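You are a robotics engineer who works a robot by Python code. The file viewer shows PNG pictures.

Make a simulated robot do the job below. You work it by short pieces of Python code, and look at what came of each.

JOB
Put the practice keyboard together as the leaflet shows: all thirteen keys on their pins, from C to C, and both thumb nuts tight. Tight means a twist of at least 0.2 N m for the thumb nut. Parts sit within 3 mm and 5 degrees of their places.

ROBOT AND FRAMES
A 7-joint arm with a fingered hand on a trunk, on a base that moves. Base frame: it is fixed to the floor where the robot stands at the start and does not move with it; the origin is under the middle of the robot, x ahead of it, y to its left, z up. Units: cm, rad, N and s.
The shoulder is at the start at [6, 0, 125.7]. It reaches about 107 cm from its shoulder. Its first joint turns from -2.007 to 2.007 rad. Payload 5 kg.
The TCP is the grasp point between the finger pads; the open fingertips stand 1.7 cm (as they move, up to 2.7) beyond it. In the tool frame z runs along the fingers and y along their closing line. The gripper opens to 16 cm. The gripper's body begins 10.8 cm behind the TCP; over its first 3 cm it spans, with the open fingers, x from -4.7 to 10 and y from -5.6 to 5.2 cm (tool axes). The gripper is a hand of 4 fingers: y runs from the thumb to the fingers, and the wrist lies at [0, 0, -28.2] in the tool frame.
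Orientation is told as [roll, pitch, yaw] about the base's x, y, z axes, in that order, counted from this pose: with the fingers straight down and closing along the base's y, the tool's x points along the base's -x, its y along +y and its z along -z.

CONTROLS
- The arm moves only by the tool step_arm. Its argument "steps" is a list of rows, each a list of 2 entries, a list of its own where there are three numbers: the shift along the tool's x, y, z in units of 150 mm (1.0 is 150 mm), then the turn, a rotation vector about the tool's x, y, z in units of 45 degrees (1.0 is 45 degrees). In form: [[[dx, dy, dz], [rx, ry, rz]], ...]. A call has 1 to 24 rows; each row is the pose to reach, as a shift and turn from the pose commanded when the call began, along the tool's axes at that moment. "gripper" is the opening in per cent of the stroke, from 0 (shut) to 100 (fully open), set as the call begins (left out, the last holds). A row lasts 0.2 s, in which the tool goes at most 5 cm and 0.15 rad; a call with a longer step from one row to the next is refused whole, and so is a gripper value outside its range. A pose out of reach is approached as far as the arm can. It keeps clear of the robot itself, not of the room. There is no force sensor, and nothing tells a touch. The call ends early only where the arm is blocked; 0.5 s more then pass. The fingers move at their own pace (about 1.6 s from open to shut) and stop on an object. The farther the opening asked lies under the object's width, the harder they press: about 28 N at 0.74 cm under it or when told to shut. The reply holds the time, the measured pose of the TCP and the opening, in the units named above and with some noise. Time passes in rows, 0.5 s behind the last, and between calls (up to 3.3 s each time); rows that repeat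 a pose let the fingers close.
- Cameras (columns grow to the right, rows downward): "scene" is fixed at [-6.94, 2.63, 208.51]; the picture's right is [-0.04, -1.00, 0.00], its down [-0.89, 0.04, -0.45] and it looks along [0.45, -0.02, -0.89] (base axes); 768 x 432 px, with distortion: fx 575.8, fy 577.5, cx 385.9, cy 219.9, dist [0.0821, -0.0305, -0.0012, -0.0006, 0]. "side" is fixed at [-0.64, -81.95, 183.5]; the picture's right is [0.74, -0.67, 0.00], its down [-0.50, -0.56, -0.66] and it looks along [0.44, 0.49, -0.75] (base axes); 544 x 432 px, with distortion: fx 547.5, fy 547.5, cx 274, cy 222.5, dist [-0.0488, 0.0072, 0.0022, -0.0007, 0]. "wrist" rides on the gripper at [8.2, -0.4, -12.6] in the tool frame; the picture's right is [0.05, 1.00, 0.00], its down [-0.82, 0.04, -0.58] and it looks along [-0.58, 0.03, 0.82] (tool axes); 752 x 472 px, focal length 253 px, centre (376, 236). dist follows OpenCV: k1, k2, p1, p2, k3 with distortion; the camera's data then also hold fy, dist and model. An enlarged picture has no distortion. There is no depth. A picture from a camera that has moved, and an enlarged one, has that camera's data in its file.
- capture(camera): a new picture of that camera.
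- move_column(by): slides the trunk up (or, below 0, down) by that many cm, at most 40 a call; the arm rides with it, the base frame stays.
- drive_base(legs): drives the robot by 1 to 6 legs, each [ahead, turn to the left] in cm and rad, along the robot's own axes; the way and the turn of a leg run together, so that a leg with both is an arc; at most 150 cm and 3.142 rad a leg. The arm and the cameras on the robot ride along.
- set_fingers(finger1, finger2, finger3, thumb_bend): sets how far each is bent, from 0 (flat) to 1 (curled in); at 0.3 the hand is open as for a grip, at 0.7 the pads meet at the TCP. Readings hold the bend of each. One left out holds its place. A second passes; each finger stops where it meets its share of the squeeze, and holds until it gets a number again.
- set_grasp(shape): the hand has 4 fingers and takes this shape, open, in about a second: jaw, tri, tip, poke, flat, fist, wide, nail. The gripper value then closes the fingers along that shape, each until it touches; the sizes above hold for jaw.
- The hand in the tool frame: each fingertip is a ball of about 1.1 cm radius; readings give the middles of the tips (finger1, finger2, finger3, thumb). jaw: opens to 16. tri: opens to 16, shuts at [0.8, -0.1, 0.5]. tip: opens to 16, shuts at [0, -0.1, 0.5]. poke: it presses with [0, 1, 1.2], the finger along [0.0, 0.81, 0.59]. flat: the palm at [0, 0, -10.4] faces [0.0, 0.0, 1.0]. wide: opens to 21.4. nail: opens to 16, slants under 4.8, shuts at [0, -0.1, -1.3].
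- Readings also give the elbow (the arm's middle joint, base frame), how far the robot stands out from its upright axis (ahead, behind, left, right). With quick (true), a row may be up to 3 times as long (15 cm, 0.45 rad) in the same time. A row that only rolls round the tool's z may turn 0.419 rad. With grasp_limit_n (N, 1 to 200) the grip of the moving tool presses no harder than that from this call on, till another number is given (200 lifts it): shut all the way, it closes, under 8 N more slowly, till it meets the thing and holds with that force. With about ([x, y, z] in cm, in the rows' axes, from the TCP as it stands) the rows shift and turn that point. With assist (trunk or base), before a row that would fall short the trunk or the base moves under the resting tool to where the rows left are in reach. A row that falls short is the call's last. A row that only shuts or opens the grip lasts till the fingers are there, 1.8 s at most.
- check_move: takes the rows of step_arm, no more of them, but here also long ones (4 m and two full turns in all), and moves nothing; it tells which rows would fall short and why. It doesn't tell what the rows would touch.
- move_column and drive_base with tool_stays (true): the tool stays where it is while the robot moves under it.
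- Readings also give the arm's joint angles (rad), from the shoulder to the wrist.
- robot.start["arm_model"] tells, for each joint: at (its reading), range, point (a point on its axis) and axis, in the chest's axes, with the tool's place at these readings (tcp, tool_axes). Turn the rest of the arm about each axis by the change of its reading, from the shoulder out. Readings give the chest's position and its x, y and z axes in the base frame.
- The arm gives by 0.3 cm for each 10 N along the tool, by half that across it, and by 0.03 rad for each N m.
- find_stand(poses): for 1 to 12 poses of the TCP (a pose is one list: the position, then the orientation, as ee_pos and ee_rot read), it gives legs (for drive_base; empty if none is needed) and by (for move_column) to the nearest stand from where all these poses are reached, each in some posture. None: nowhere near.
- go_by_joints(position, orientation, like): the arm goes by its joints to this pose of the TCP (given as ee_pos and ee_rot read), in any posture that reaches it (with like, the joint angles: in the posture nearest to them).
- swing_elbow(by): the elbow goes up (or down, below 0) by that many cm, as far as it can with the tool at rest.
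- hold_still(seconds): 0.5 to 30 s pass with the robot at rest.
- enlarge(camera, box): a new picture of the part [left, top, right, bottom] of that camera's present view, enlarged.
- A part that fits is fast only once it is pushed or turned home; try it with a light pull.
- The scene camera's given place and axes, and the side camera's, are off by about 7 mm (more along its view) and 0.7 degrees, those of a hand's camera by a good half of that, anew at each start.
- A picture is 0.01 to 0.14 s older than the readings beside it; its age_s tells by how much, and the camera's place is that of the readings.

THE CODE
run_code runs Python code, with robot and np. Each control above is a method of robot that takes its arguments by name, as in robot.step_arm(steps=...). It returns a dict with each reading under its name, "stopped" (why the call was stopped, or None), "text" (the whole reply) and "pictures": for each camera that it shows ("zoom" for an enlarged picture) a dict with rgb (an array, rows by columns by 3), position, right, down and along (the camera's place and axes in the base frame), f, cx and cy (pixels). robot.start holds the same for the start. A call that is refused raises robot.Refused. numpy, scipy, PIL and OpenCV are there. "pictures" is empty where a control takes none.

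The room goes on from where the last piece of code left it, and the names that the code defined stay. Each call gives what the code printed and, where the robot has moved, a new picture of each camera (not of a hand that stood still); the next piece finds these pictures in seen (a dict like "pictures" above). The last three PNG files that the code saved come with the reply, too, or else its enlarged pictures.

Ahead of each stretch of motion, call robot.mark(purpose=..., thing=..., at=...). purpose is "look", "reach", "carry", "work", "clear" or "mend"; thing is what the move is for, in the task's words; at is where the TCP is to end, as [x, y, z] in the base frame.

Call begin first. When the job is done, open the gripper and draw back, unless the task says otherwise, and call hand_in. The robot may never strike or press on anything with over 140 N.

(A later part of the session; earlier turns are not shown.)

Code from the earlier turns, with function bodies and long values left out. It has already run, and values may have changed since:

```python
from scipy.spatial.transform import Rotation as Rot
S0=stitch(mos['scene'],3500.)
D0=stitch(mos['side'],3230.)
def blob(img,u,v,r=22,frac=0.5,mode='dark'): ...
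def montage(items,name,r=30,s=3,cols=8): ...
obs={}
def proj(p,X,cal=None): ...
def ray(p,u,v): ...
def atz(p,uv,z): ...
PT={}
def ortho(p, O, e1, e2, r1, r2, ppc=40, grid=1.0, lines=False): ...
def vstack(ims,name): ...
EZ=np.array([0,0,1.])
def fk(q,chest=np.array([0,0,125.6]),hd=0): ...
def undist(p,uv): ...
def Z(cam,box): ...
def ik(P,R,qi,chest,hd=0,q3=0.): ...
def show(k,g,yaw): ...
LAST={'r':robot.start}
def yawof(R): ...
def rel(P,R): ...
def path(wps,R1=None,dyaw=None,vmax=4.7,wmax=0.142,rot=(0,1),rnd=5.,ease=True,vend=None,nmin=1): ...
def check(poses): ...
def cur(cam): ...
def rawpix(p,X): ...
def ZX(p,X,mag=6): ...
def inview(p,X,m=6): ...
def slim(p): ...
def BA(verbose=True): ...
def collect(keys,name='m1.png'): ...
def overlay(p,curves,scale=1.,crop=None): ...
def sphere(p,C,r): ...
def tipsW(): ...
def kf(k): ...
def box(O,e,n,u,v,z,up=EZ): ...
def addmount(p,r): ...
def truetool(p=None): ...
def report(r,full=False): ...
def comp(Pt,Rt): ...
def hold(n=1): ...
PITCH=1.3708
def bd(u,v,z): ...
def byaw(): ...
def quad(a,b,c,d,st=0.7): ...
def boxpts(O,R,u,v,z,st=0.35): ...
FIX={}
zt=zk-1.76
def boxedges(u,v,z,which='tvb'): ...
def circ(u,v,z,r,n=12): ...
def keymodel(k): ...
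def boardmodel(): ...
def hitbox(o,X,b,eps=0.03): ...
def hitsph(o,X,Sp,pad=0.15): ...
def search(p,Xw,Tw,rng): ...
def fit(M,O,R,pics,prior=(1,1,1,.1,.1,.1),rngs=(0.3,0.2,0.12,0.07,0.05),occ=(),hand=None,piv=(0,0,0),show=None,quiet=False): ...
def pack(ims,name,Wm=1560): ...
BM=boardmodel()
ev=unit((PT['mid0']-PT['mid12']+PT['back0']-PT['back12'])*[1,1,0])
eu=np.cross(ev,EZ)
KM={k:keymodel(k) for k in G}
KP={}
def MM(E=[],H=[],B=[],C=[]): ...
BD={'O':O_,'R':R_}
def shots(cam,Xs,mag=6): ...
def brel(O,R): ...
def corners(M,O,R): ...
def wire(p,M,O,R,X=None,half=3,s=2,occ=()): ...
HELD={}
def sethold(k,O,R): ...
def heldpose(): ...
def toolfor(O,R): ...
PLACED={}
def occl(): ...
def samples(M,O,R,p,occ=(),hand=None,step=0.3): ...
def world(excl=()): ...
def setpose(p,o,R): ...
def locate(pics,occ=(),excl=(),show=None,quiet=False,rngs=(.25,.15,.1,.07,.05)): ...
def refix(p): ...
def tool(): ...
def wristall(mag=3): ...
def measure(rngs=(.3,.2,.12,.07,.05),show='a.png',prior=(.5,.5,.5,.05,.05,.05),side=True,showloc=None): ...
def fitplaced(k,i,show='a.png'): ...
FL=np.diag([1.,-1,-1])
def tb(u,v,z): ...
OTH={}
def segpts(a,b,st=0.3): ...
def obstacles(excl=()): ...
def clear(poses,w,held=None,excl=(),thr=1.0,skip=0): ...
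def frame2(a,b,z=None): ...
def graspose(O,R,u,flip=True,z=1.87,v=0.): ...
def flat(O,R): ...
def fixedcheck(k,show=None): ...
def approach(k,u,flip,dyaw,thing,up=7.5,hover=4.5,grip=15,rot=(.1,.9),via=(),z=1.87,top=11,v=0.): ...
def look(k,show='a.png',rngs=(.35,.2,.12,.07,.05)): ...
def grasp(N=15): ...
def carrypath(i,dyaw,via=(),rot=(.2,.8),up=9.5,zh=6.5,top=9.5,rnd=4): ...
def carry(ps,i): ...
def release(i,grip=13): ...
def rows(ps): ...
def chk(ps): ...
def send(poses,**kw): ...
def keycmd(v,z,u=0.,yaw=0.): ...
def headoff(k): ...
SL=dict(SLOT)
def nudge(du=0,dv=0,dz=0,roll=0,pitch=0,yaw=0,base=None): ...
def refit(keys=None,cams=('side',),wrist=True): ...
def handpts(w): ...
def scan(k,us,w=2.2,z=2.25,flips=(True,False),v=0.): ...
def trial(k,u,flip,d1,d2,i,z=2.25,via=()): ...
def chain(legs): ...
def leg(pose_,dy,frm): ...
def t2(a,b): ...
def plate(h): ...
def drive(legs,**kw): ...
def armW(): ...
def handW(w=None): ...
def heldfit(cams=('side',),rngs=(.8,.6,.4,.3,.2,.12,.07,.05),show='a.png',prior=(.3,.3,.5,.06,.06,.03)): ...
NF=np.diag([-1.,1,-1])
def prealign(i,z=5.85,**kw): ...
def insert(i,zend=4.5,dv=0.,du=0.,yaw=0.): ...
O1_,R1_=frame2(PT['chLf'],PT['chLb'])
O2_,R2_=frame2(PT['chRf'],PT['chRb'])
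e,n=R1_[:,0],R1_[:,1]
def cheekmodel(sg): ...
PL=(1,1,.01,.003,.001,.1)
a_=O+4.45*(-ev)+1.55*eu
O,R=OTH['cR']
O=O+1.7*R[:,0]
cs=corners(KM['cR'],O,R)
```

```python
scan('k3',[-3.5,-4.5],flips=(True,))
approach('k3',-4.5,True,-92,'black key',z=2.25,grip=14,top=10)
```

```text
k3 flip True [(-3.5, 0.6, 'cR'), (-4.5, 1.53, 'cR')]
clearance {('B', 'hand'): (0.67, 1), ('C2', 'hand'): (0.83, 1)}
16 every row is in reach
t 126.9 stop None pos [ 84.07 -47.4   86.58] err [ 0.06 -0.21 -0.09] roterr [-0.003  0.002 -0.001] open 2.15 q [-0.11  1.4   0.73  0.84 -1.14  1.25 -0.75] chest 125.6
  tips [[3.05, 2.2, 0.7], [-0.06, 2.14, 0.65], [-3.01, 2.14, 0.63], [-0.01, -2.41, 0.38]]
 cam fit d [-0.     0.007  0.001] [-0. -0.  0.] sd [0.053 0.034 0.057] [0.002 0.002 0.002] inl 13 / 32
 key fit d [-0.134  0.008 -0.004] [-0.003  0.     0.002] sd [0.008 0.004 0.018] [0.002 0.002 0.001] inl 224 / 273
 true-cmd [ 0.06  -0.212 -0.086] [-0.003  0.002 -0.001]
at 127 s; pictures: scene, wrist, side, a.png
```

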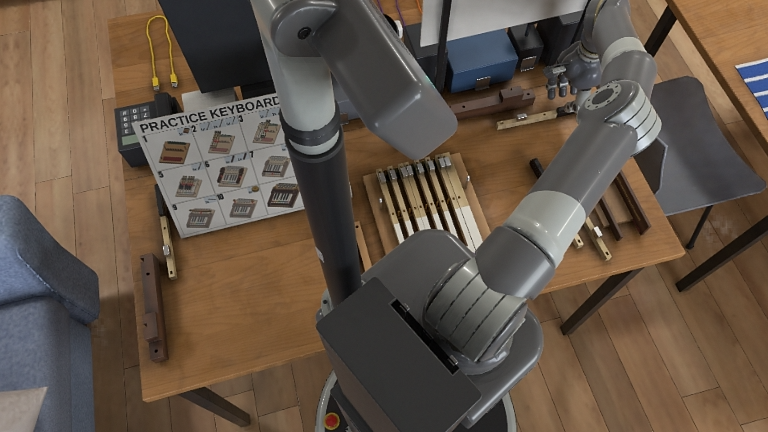

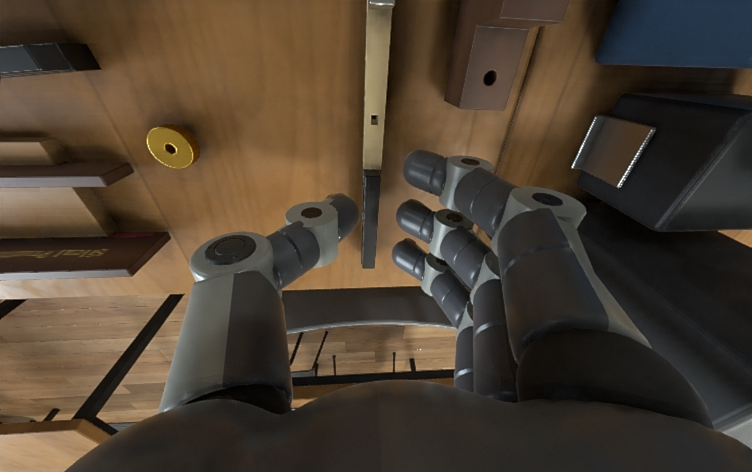

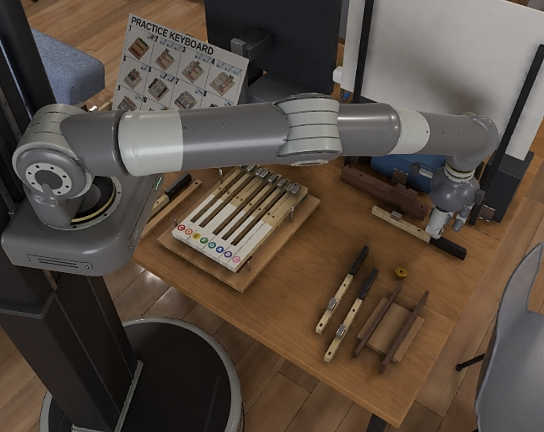

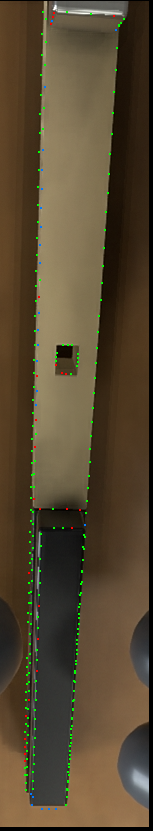

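```python
def world(excl=()):
    parts=[(BM,np.zeros(3),np.eye(3))]+[(KM[k],BD['R'].T@(O-BD['O']),BD['R'].T@R) for k,(O,R) in {**KP,**PLACED,**OTH}.items() if k not in excl and KM[k]['E']]
    return {'parts':parts}
BM['C']=BM['C'][:30]+[(c,(4.82,5.02),0.2) for c,_,_ in BM['C'][:26]]
def boardcheck(update=False,cams=('side','scene')):
    pts_=[bd(u,v,z) for u in(-16.7,12) for v in(2.5,-20) for z in(2,5.5)];pics=sum([shots(c,pts_) for c in cams],[])
    print('board',end=' ');O,R=fit(BM,BD['O'],BD['R'],pics,hand=handW(),occ=occl(),prior=(.5,.5,.001,.0001,.0001,.02),piv=(0,-8.7,5),rngs=(.15,.1,.07,.05),show='b.png')
    if update: BD.update(O=O,R=R)
boardcheck(True);refit(cams=('side','scene'),wrist=False)
grasp(22)
HELD['R']=(FL@Rot.from_rotvec([-.078,0,0]).as_matrix()).T@Rot.from_rotvec([0,0,Rot.from_matrix(FL@HELD['R']).as_rotvec()[2]]).as_matrix()
ps,ok=carrypath(8,-88,zh=7.2,top=10.3,up=10.3,rot=(.3,.85))
if ok:
    carry(ps,8);O,R=measure(rngs=(.4,.3,.2,.12,.07,.05))
```

```text
board fit d [-0.003 -0.004 -0.   ] [ 0.    -0.     0.001] sd [0.008 0.004 0.001] [0.    0.    0.001] inl 292 / 368
C1 [-0.04 -0.    3.01] [-0.003 -0.002  0.002] head -0.03
D [-0.01  0.04  3.02] [-0.    -0.002  0.   ] head 0.03
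E [0.   0.01 3.03] [-0.006 -0.002 -0.003] head 0.05
F [0.01 0.02 3.02] [-0.004 -0.002 -0.006] head 0.11
G [-0.02  0.04  3.02] [-0.001 -0.001 -0.001] head 0.05
A [-0.01  0.05  3.02] [ 0.003 -0.002 -0.006] head 0.15
B [-0.03  0.03  3.02] [ 0.002 -0.002 -0.004] head 0.09
C2 [-0.09  0.02  3.01] [ 0.008 -0.003 -0.002] head 0.06
t 127.9 stop None pos [ 83.98 -46.99  82.31] err [0.   0.13 0.05] roterr [-0.007  0.004 -0.005] open 2.15 q [-0.12  1.49  0.76  0.79 -1.19  1.21 -0.73] chest 126.0
  tips [[3.05, 2.2, 0.7], [-0.06, 2.14, 0.65], [-3.01, 2.14, 0.63], [-0.01, -2.41, 0.38]]
t 129.0 stop None pos [ 83.98 -46.98  82.28] err [0.   0.13 0.03] roterr [-0.007  0.004 -0.005] open 0.86 q [-0.12  1.49  0.76  0.8  -1.19  1.21 -0.73] chest 125.99
  tips [[3.02, 1.35, 0.64], [0.03, 1.34, 0.59], [-2.93, 1.35, 0.62], [-0.01, -1.72, 0.36]]
 cam fit d [0.027 0.048 0.036] [ 0.    -0.     0.002] sd [0.014 0.006 0.017] [0.002 0.001 0.001] inl 76 / 121
 key fit d [ 0.154  0.001 -0.006] [-0.026 -0.001  0.009] sd [0.013 0.005 0.024] [0.003 0.002 0.001] inl 167 / 237
 in tool [ 4.368 -0.252  2.31 ] [-0.036 -0.006  0.014] true-cmd [-0.013  0.074 -0.01 ]
clearance {('A', 'held'): (0.93, 18), ('G', 'held'): (0.93, 18)}
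18 every row is in reach
t 133.0 stop None pos [ 52.59 -13.25  89.16] err [-0.04  0.05 -0.28] roterr [-0.002  0.003 -0.   ] open 0.91 q [-0.51  0.64  0.42  2.42 -1.36  0.39  2.45] chest 125.75
  tips [[3.02, 1.35, 0.64], [0.03, 1.34, 0.59], [-2.93, 1.35, 0.62], [-0.01, -1.69, 0.28]]
 cam fit d [-0.029 -0.114 -0.093] [-0.002 -0.    -0.001] sd [0.003 0.002 0.003] [0. 0. 0.] inl 1036 / 1251
 key fit d [-0.013 -0.004  0.004] [ 0.016  0.011 -0.002] sd [0.007 0.002 0.008] [0.002 0.001 0.   ] inl 356 / 422
 key mid [ -0.045 -10.763   7.006] back [ 11.654 -10.774   6.829] rot [ 0.017  0.015 -0.001] | in tool [ 4.334 -0.275  2.304]
 board side fit d [-0.031 -0.016  0.   ] [-0.  0.  0.] sd [0.018 0.016 0.001] [0.    0.    0.001] inl 64 / 100
at 133 s; pictures: scene, wrist, side, b.png, a.png
```

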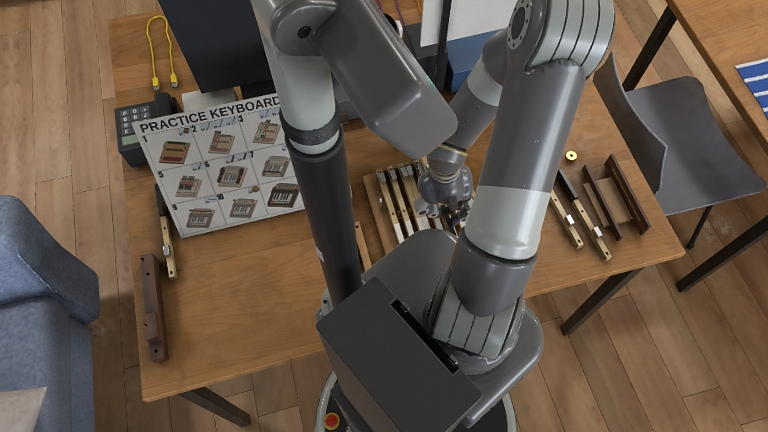

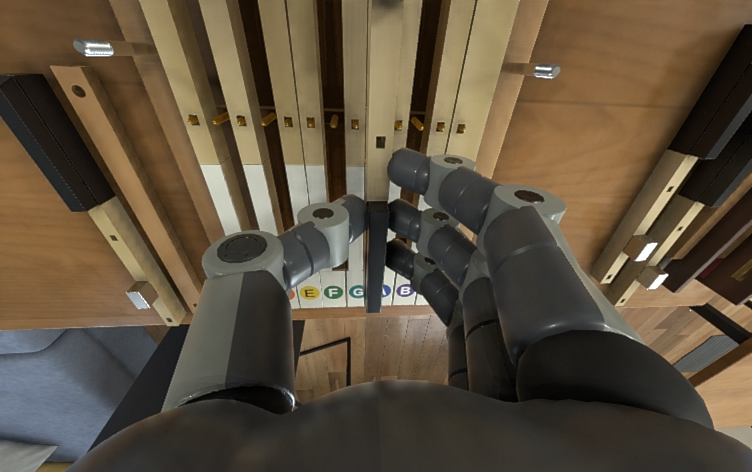

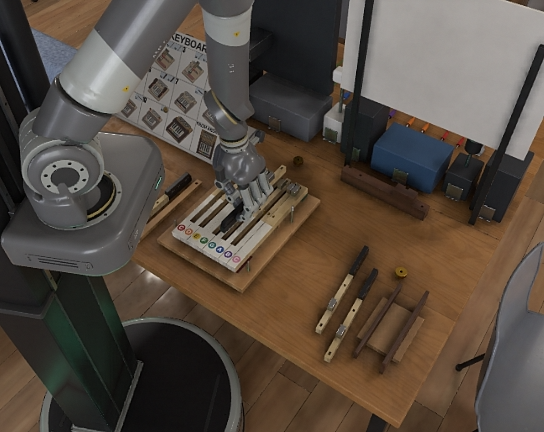

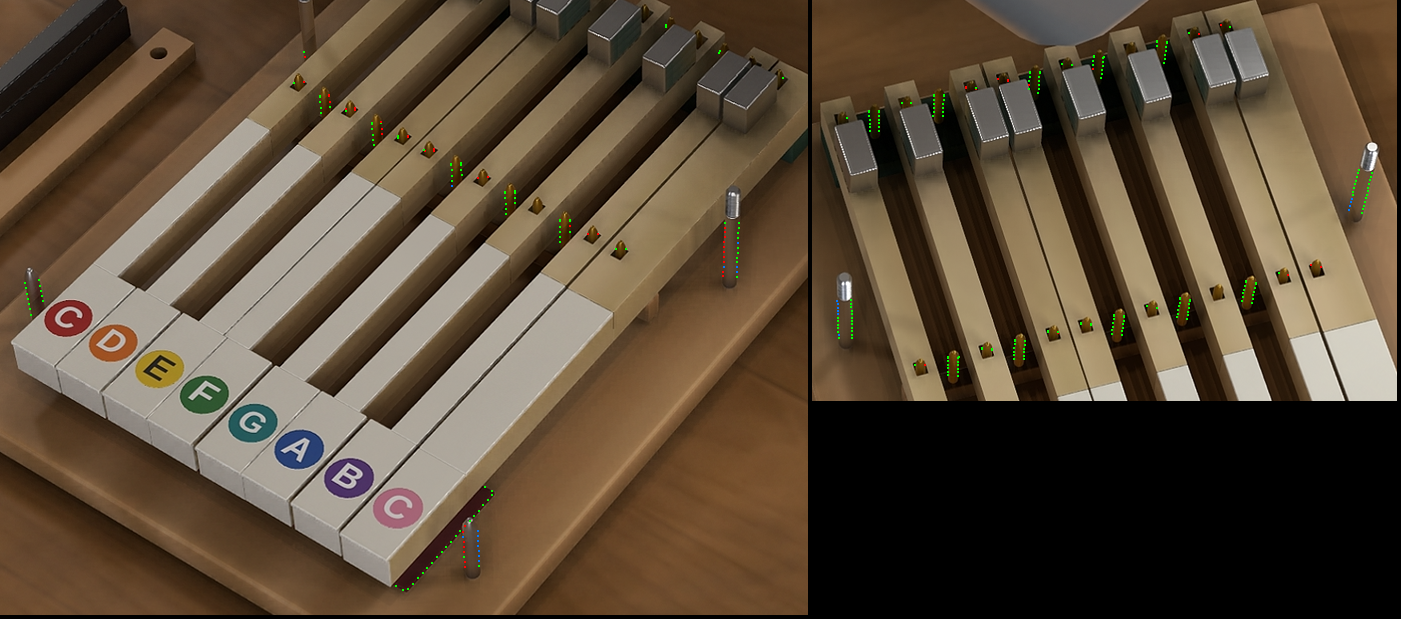

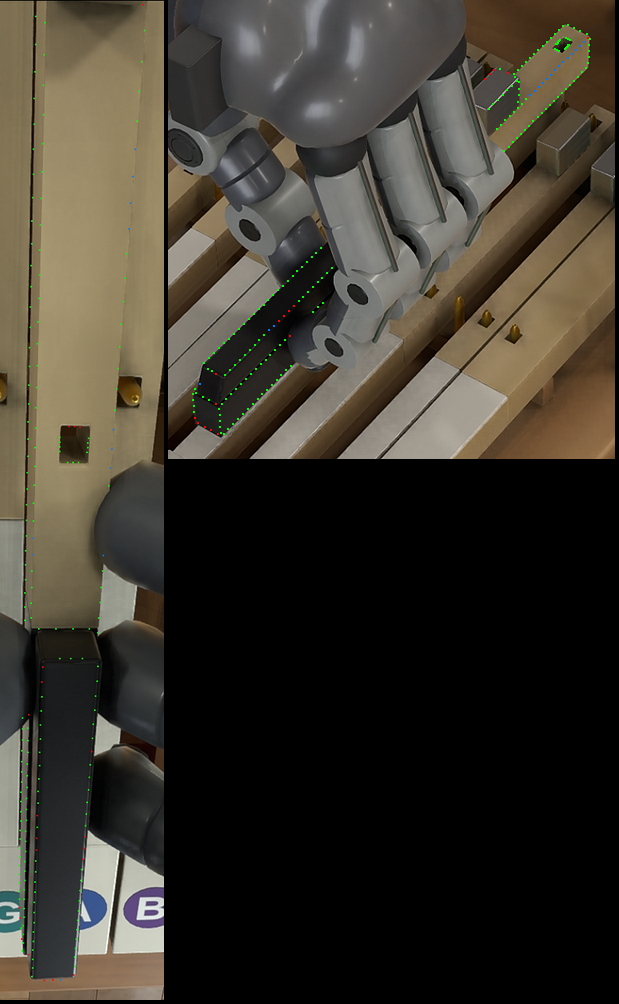

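```python
def gapaim(i):
    inv={v:k for k,v in SL.items()};o=[]
    for j in(i-1,i+1):
        t,w_=brel(*PLACED[inv[j]]);o.append([t[1]+PITCH*j+u*w_[2] for u in(-12,0,11.7)])
    m=np.mean(o,0);dv=float(np.clip(m[1],-.025,.025));yaw=float(np.clip(-(m[0]-dv)/12,-.004,.004));print('neighbours',np.round(o,2).tolist(),'aim',round(dv,3),round(yaw,4));return dv,yaw
def prealign(i,z=5.85,dv=0.,**kw):
    O,R=heldpose();z0=brel(O,R)[0][2];P1,R1=keycmd(-PITCH*i+dv,z,**kw);Pm,Rm=keycmd(-PITCH*i+dv,max((z+z0)/2,min(z0,6.65)),**kw)
    send([(Pm,Rm),((Pm+P1)/2,R1),(P1,R1)]);return measure()
dv,yw=gapaim(8);prealign(8,dv=dv,yaw=yw,u=0.02);
```

```text
neighbours [[0.05, 0.04, 0.03], [0.13, 0.05, -0.02]] aim 0.025 -0.004
t 134.1 stop None pos [ 52.64 -13.34  87.92] err [-0.05  0.07 -0.29] roterr [-0.004  0.001  0.003] open 0.91 q [-0.59  0.66  0.34  2.42 -1.5   0.35  2.62] chest 125.75
  tips [[3.02, 1.35, 0.64], [0.03, 1.34, 0.59], [-2.93, 1.35, 0.62], [-0.01, -1.69, 0.28]]
 cam fit d [-0.069  0.001 -0.149] [-0.     0.     0.001] sd [0.003 0.002 0.003] [0. 0. 0.] inl 1002 / 1225
 key fit d [-0.005 -0.002  0.007] [ 0.002 -0.002 -0.001] sd [0.007 0.002 0.008] [0.002 0.001 0.   ] inl 359 / 416
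 key mid [  0.06  -11.033   5.906] back [ 11.76  -11.075   5.946] rot [-0.002 -0.004 -0.004] | in tool [ 4.332 -0.276  2.297]
 board side fit d [-0.026 -0.019 -0.   ] [ 0. -0. -0.] sd [0.018 0.018 0.001] [0.    0.    0.001] inl 51 / 99
at 134 s; pictures: scene, wrist, side, a.png
```

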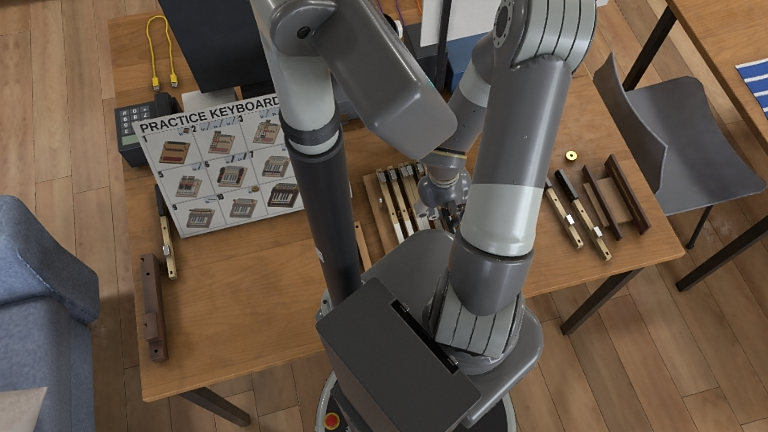

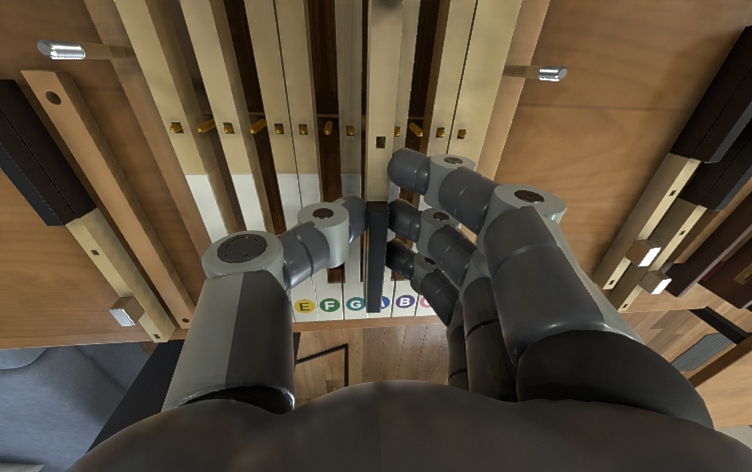

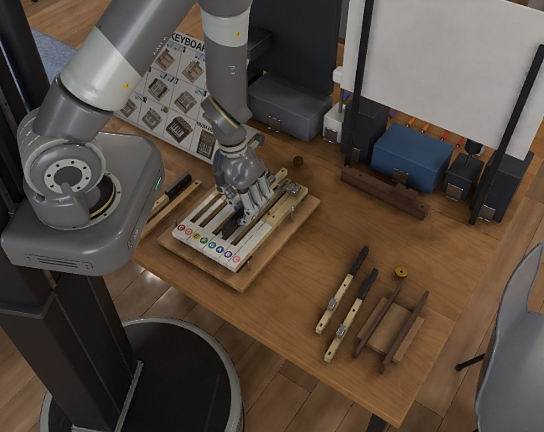

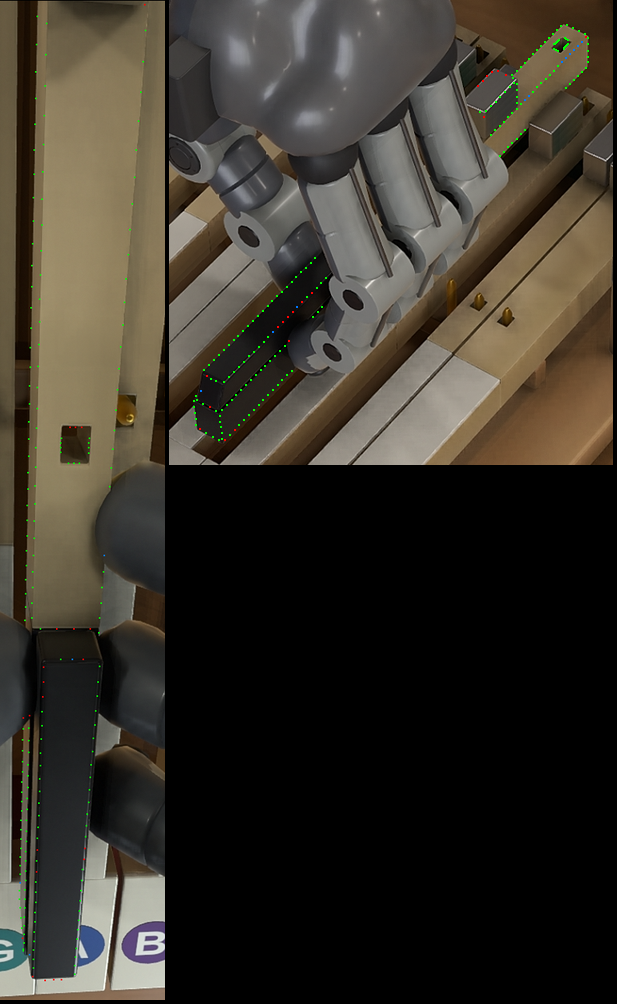

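```python
if insert(8,zend=4.5,dv=dv,yaw=yw,du=0.02):
    release(8)
```

```text
clearance {('G', 'hand'): (0.02, 4), ('A', 'hand'): (0.27, 4)}
t 135.1 stop None pos [ 52.47 -13.41  86.72] err [-0.18 -0.08 -0.1 ] roterr [-0.004 -0.001  0.003] open 0.91 q [-0.62  0.7   0.31  2.41 -1.59  0.33  2.73] chest 125.75
  tips [[3.02, 1.35, 0.64], [0.03, 1.34, 0.59], [-2.93, 1.35, 0.62], [-0.01, -1.69, 0.28]]
 cam fit d [-0.144 -0.131 -0.023] [-0.     0.001  0.   ] sd [0.002 0.002 0.003] [0. 0. 0.] inl 950 / 1180
 key fit d [ 0.018 -0.001  0.008] [-0.     0.002 -0.   ] sd [0.007 0.002 0.008] [0.002 0.001 0.   ] inl 346 / 382
 key mid [ -0.042 -10.93    4.583] back [ 11.658 -10.967   4.588] rot [-0.001 -0.    -0.003] | in tool [ 4.346 -0.275  2.29 ]
 board side fit d [-0.029 -0.015 -0.   ] [ 0. -0.  0.] sd [0.019 0.018 0.001] [0.    0.    0.001] inl 46 / 95
front z 4.58 ON PINS
t 136.6 stop None pos [ 52.48 -13.41  86.69] err [-0.16 -0.08 -0.13] roterr [-0.004 -0.003  0.003] open 2.08 q [-0.62  0.7   0.31  2.41 -1.6   0.33  2.74] chest 125.75
  tips [[2.92, 2.12, 0.67], [-0.03, 2.05, 0.72], [-2.99, 2.06, 0.64], [-0.05, -2.3, 0.46]]
fit d [-0.067 -0.002  0.072] [-0.015 -0.001 -0.003] sd [0.006 0.003 0.01 ] [0.004 0.001 0.001] inl 236 / 321
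placed k3 [-0.065 -0.028  3.052] [-0.015 -0.001 -0.003]
at 137 s; pictures: scene, wrist, side, a.png, c.png
```

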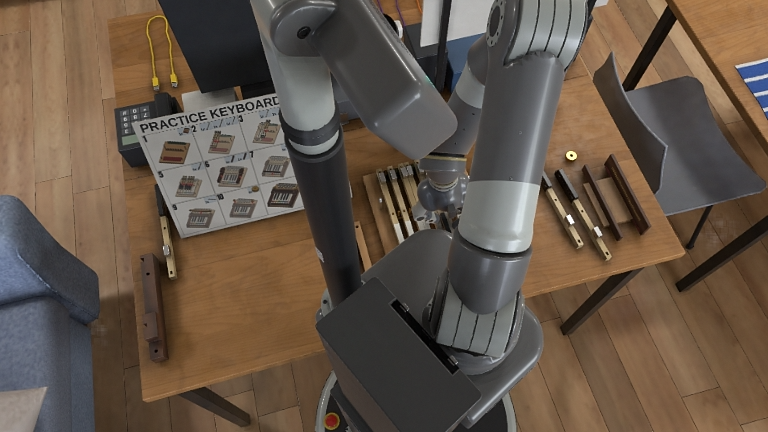

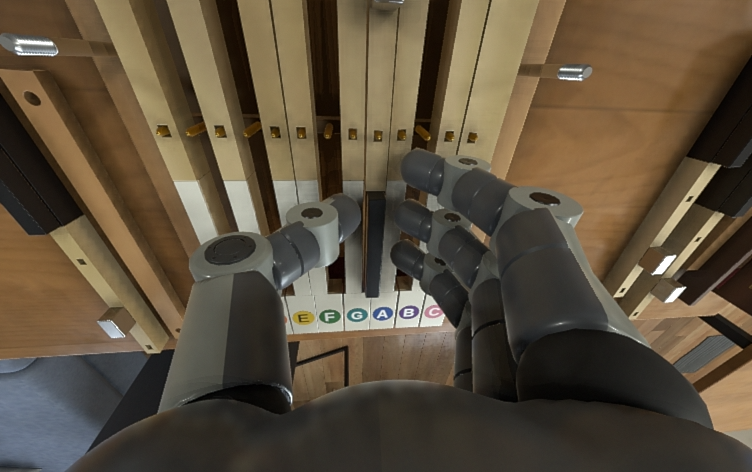

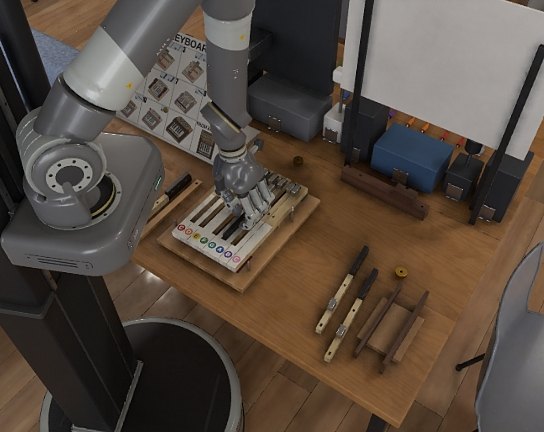

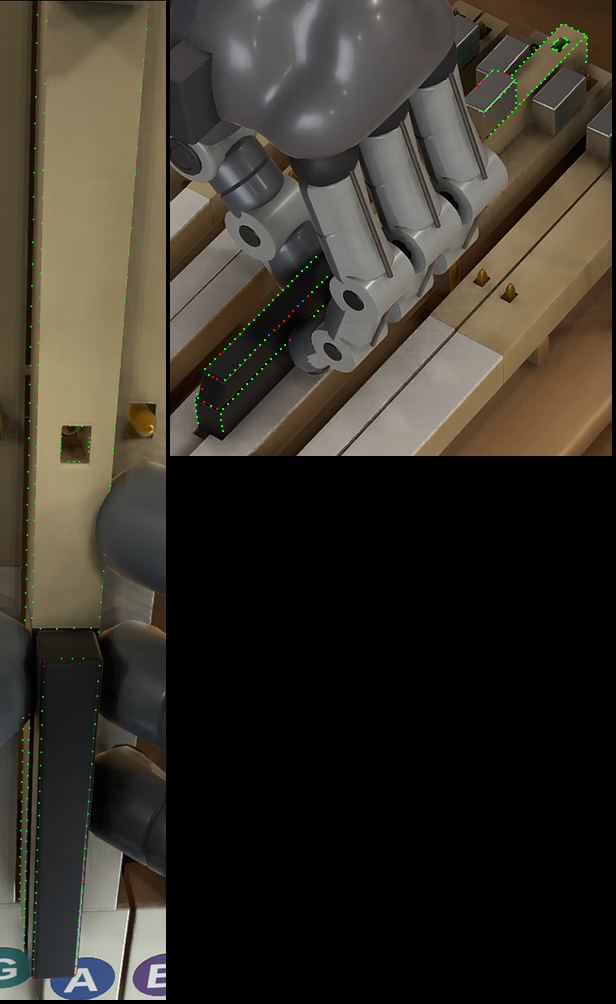

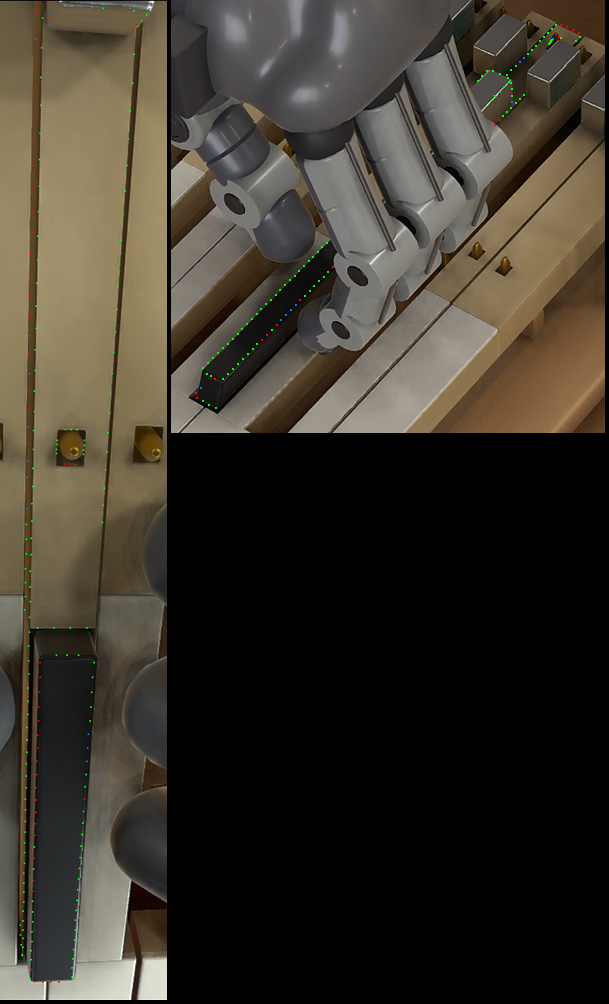

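```python
P,Rt=tool();w=refix(Z('wrist',[270,170,395,249]));s=ZX(cur('side'),P+Rt@[-1.3,-3.6,-1.3])
w2=refix(Z('wrist',[410,130,535,209]))
def onplane(p,uv,x):
    o,d=ray(p,*uv);o=Rt.T@(o-P);d=Rt.T@d;return o+d*(x-o[0])/d[0]
a_=blob(w['rgb'],*proj(w,P+Rt@[1.35,-3.55,-1.35]),r=70);b_=blob(s['rgb'],*proj(s,P+Rt@[-1.35,-3.55,-1.35]),r=24);c_=blob(w2['rgb'],*proj(w2,P+Rt@[4.2,3.9,-1.0]),r=70)
for x in(1.2,1.3,1.4): print(x,onplane(w,a_,x),onplane(s,b_,-x),onplane(w2,c_,2.85+x))
montage([(w['rgb'],a_,'w'),(s['rgb'],b_,'s'),(w2['rgb'],c_,'f')],'a.png',r=150,s=1,cols=3);print(LAST['r']['fingertips'])
```

```text
1.2 [ 1.2   -3.447 -1.428] [-1.2   -3.538 -1.374] [ 4.05   4.045 -0.776]
1.3 [ 1.3   -3.403 -1.598] [-1.3   -3.43  -1.516] [ 4.15   3.922 -1.093]
1.4 [ 1.4   -3.359 -1.769] [-1.4   -3.323 -1.657] [ 4.25  3.8  -1.41]
[[2.92, 2.12, 0.67], [-0.03, 2.05, 0.72], [-2.99, 2.06, 0.64], [-0.05, -2.3, 0.46]]
at 137 s; pictures: a.png
```

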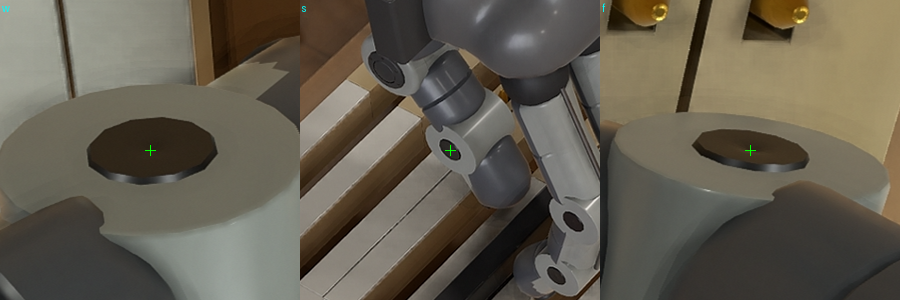

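```python
def handpts(w):
    out=[];y=w/2+1.06
    def seg(a,b,r,n=5): out.extend([np.r_[np.array(a)+(np.array(b)-np.array(a))*t,r] for t in np.linspace(0,1,n)])
    for x in(3,0,-3):
        seg((x,y,.92),(x,y+1.84,-1.09),1.08);seg((x,y+1.84,-1.09),(x,y+3.15,-4.85),1.2);seg((x,y+3.15,-4.85),(x,3.8,-11),1.3)
    y+=.2;seg((0,-y,.78),(0,-y-1.11,-1.55),1.25);seg((0,-y-1.11,-1.55),(0,-y-3.65,-4.5),1.35);seg((0,-y-3.65,-4.5),(0,-4,-11),1.5)
    for x in(-2.2,2.2):
        for yy in(-3,3): out.append([x,yy,-13.3,2.9])
    out.append([8.8,-.3,-13.5,1.9]);seg((0,0,-18),(0,0,-30),4.6)
    return np.array(out)
fixedcheck('k5');fixedcheck('k4');scan('k5',[-1.5],flips=(False,),v=.15,w=2.1)
approach('k5',-1.5,False,5,'black key',z=2.27,grip=13.5,top=10,v=.15)
```

```text
k5 fixed cams fit d [-0.009  0.001 -0.003] [ 0.001  0.    -0.001] sd [0.006 0.004 0.006] [0.002 0.001 0.   ] inl 618 / 703
k4 fixed cams fit d [-0.013  0.002 -0.014] [0.003 0.001 0.001] sd [0.007 0.005 0.007] [0.002 0.001 0.   ] inl 521 / 564
k5 flip False [(-1.5, -0.13, 'slip')]
clearance {('pins', 'hand'): (0.84, 1), ('k3', 'hand'): (0.7, 1), ('G', 'hand'): (0.41, 1), ('rack', 'hand'): (-0.06, 13), ('slip', 'hand'): (-0.14, 13), ('k4', 'hand'): (0.13, 13)}
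12 every row is in reach
Traceback (most recent call last):
  File "code87", line 13, in <module>
    approach('k5',-1.5,False,5,'black key',z=2.27,grip=13.5,top=10,v=.15)
    ~~~~~~~~^^^^^^^^^^^^^^^^^^^^^^^^^^^^^^^^^^^^^^^^^^^^^^^^^^^^^^^^^^^^^
  File "code39", line 6, in approach
    if c<-0.05 or 'every row' not in t: raise RuntimeError('not clear')
                                        ^^^^^^^^^^^^^^^^^^^^^^^^^^^^^^^
RuntimeError: not clear
at 137 s; pictures: scene, wrist, side, 1890_zoom.png, 1892_zoom.png, 1893_zoom.png
```

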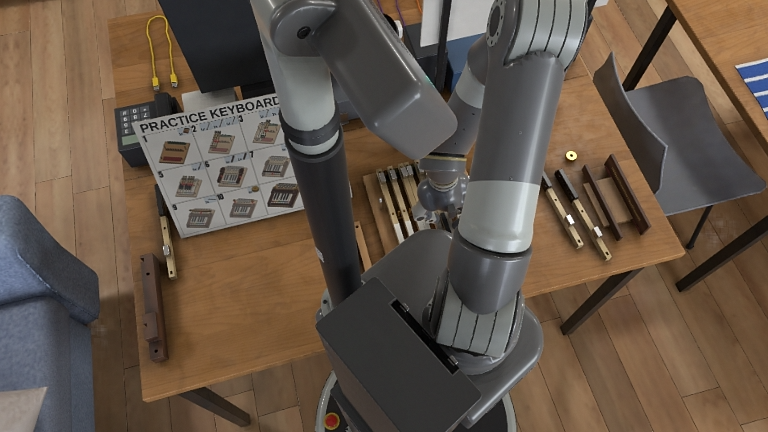

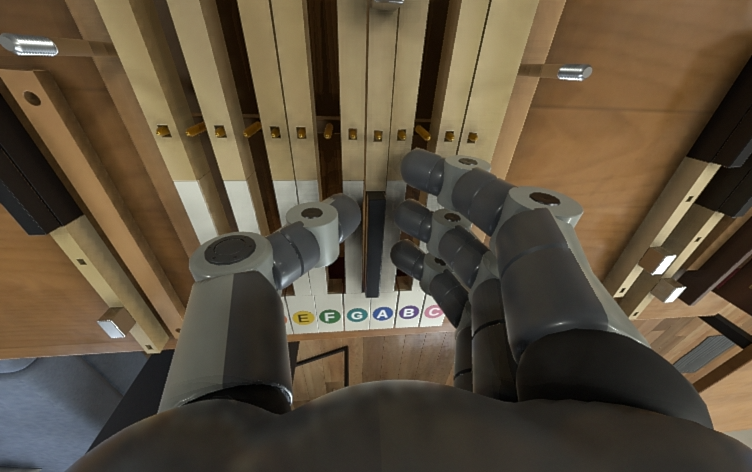

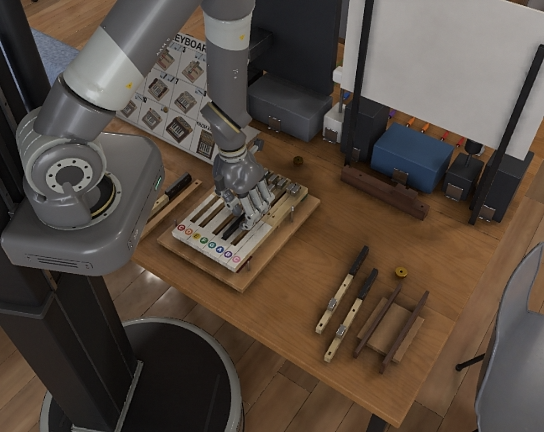

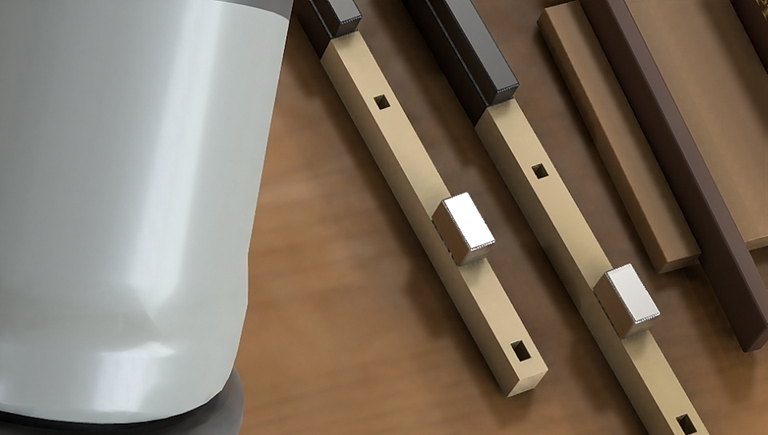

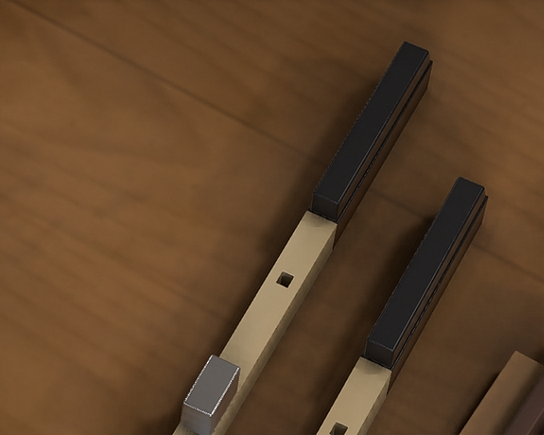

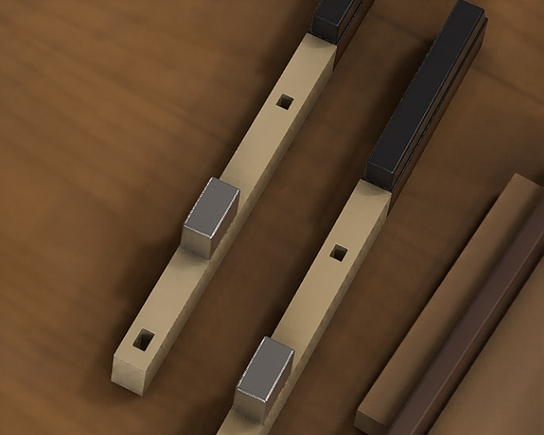

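```python
scan('k5',[-1.5,-1.1],flips=(False,),v=0,w=1.92,z=2.3)
approach('k5',-1.3,False,5,'black key',z=2.3,grip=12.5,top=10,v=0.0,hover=3.6)
```

```text
k5 flip False [(-1.5, 0.1, 'slip'), (-1.1, 0.07, 'slip')]
clearance {('pins', 'hand'): (0.86, 1), ('k3', 'hand'): (0.65, 1), ('G', 'hand'): (0.42, 1), ('k4', 'hand'): (0.08, 13), ('rack', 'hand'): (0.1, 13), ('slip', 'hand'): (0.05, 13)}
12 every row is in reach
t 139.5 stop None pos [ 55.45 -46.85  85.82] err [-0.32  0.12  0.01] roterr [-0.001  0.002 -0.003] open 2.12 q [ 0.23  0.91  0.48  1.92 -1.1   0.58  1.15] chest 125.8
  tips [[2.92, 2.12, 0.67], [-0.04, 2.06, 0.64], [-2.99, 2.06, 0.64], [-0.05, -2.3, 0.46]]
 cam fit d [-0.06  -0.045  0.035] [-0.001 -0.001  0.   ] sd [0.008 0.006 0.008] [0.001 0.001 0.   ] inl 163 / 216
 key fit d [ 0.015 -0.013  0.014] [-0.002 -0.001 -0.002] sd [0.014 0.004 0.018] [0.002 0.001 0.   ] inl 284 / 359
 true-cmd [-0.275  0.174 -0.028] [-0.001  0.003 -0.003]
at 139 s; pictures: scene, wrist, side, a.png
```

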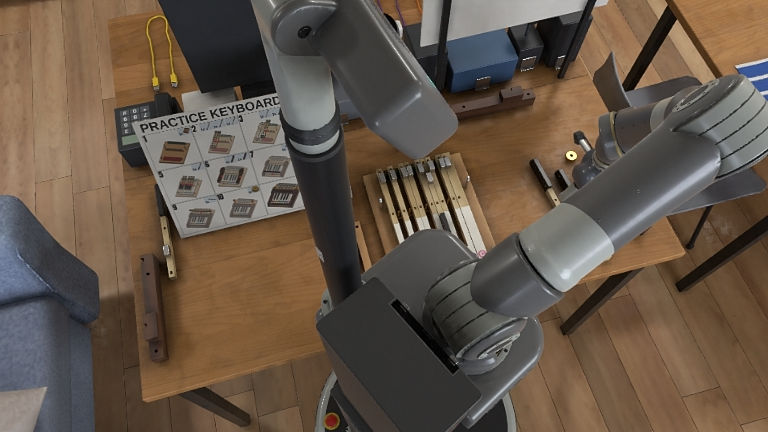

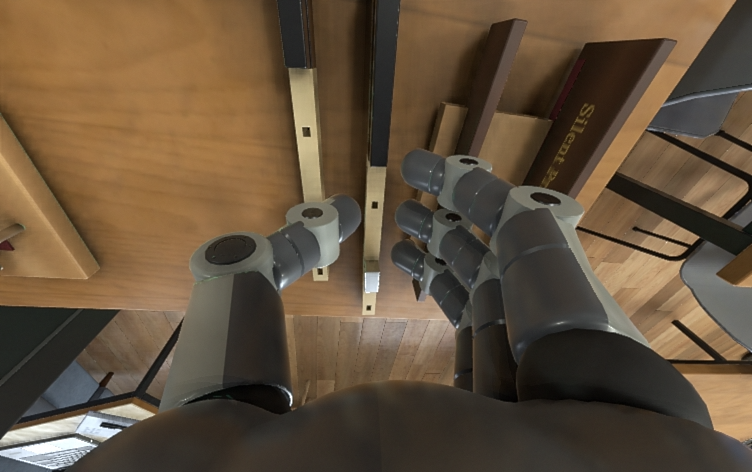

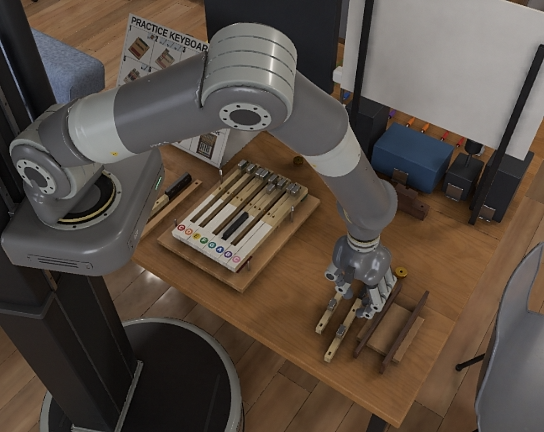

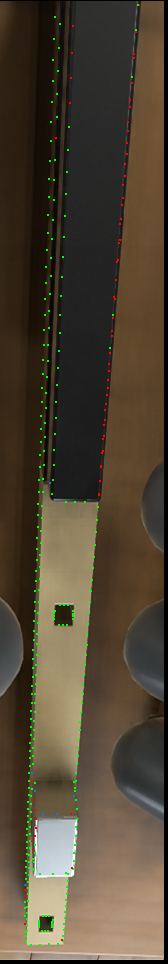

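```python
g,Rg=graspose(*flat(*KP['k5']),-1.3,False,2.3);Pc,Rc=comp(g+[0,0,1.9],Rg)
send(path([Pc],Rc,rot=(0,.5),nmin=3),gripper=10.7);look('k5')
g,Rg=graspose(*flat(*KP['k5']),-1.3,False,2.3);P,Rt=tool();print('off',(P-g)@Rg, 'tips',LAST['r']['fingertips'])
```

```text
t 140.3 stop None pos [ 55.97 -47.16  84.12] err [-0.07 -0.03 -0.02] roterr [-0.003  0.006 -0.004] open 1.68 q [ 0.21  0.95  0.45  1.89 -1.11  0.56  1.17] chest 125.8
  tips [[2.94, 1.86, 0.59], [-0.04, 1.9, 0.57], [-2.96, 1.83, 0.59], [0.0, -2.14, 0.37]]
 cam fit d [ 0.033 -0.149 -0.136] [0.    0.001 0.001] sd [0.009 0.007 0.009] [0.001 0.001 0.001] inl 153 / 207
 key fit d [-0.017 -0.002  0.016] [-0.004  0.001  0.   ] sd [0.015 0.004 0.017] [0.002 0.001 0.   ] inl 255 / 345
 true-cmd [-0.131  0.112  0.111] [-0.003  0.005 -0.005]
off [ 0.102  0.237 -2.028] tips [[2.94, 1.86, 0.59], [-0.04, 1.9, 0.57], [-2.96, 1.83, 0.59], [0.0, -2.14, 0.37]]
at 140 s; pictures: scene, wrist, side, a.png
```

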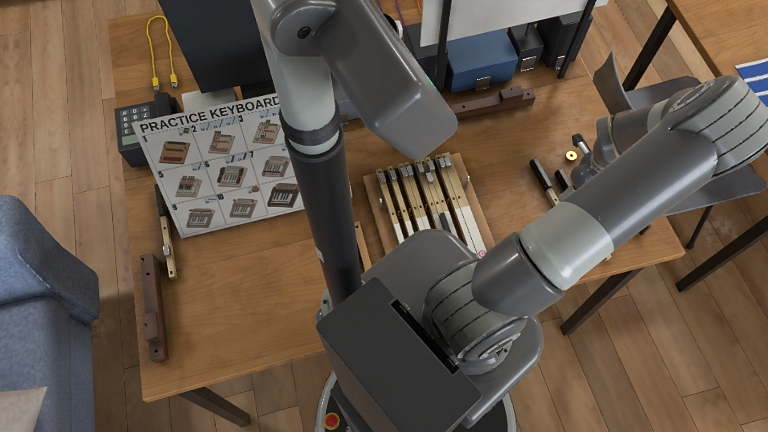

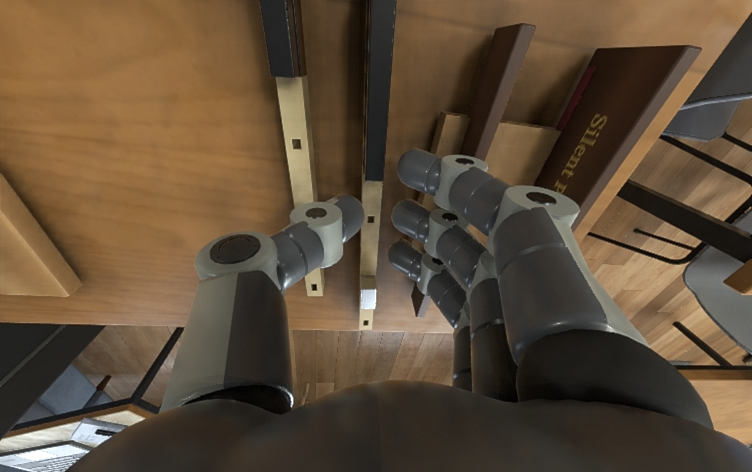

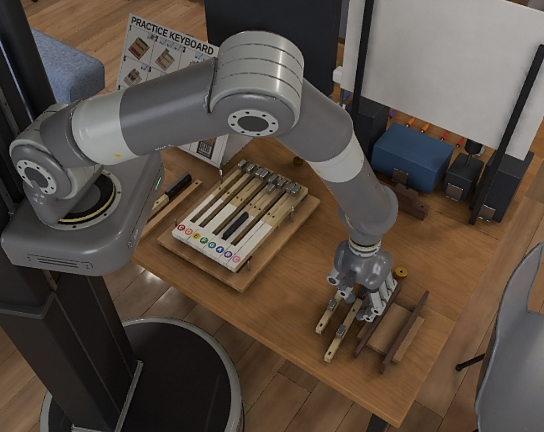

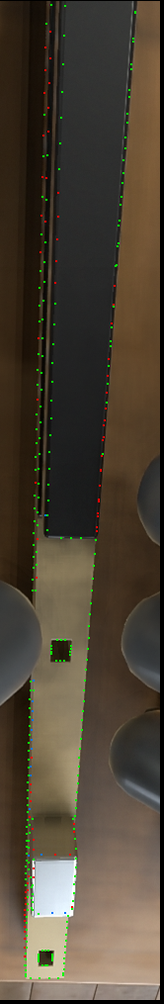

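```python
def settle(flip,roll=-.072):
    F=FL if flip else NF;HELD['R']=(F@Rot.from_rotvec([roll,0,0]).as_matrix()).T@Rot.from_rotvec([0,0,Rot.from_matrix(F@HELD['R']).as_rotvec()[2]]).as_matrix()
grasp(16);settle(False)
for k in('slip','k4'):
    O,R={**KP,**OTH}[k];print(k,end=' ');fit(KM[k],O,R,shots('side',corners(KM[k],O,R)),hand=handW(),prior=PL,rngs=(.2,.1,.07))
ps,ok=carrypath(6,175,zh=7.0,top=10.3,up=10.3,rot=(.2,.85))
```

```text
t 141.2 stop None pos [ 55.69 -46.92  82.08] err [-0.22  0.14 -0.03] roterr [-0.005 -0.001  0.003] open 1.7 q [ 0.2   0.99  0.44  1.88 -1.16  0.52  1.22] chest 125.75
  tips [[2.94, 1.86, 0.59], [-0.04, 1.9, 0.57], [-3.01, 2.01, 0.65], [0.0, -2.14, 0.37]]
t 142.1 stop None pos [ 55.68 -46.88  82.06] err [-0.22  0.19 -0.05] roterr [-0.004 -0.001  0.003] open 0.79 q [ 0.2   0.99  0.44  1.88 -1.16  0.52  1.22] chest 125.73
  tips [[2.97, 1.49, 0.72], [0.04, 1.53, 0.6], [-3.03, 1.43, 0.72], [0.0, -1.75, 0.38]]
 cam fit d [-0.148 -0.078 -0.078] [ 0. -0.  0.] sd [0.009 0.005 0.009] [0.001 0.001 0.001] inl 149 / 208
 key fit d [ 0.022 -0.044  0.031] [ 0.002 -0.001  0.003] sd [0.021 0.004 0.024] [0.002 0.001 0.   ] inl 253 / 309
 in tool [-1.422 -0.135  2.182] [-0.066  0.006 -0.005] true-cmd [-0.098  0.299  0.029]
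slip fit d [ 0.027  0.01  -0.   ] [-0.  0.  0.] sd [0.027 0.005 0.01 ] [0.002 0.001 0.001] inl 205 / 229
k4 fit d [-0.001  0.009  0.   ] [0.002 0.    0.001] sd [0.015 0.012 0.01 ] [0.003 0.001 0.001] inl 141 / 172
clearance {('rack', 'hand'): (0.57, 1), ('slip', 'hand'): (0.49, 1), ('k4', 'hand'): (0.77, 1), ('F', 'held'): (0.72, 27), ('G', 'held'): (0.72, 27)}
27 every row is in reach
at 142 s; pictures: scene, wrist, side, a.png
```

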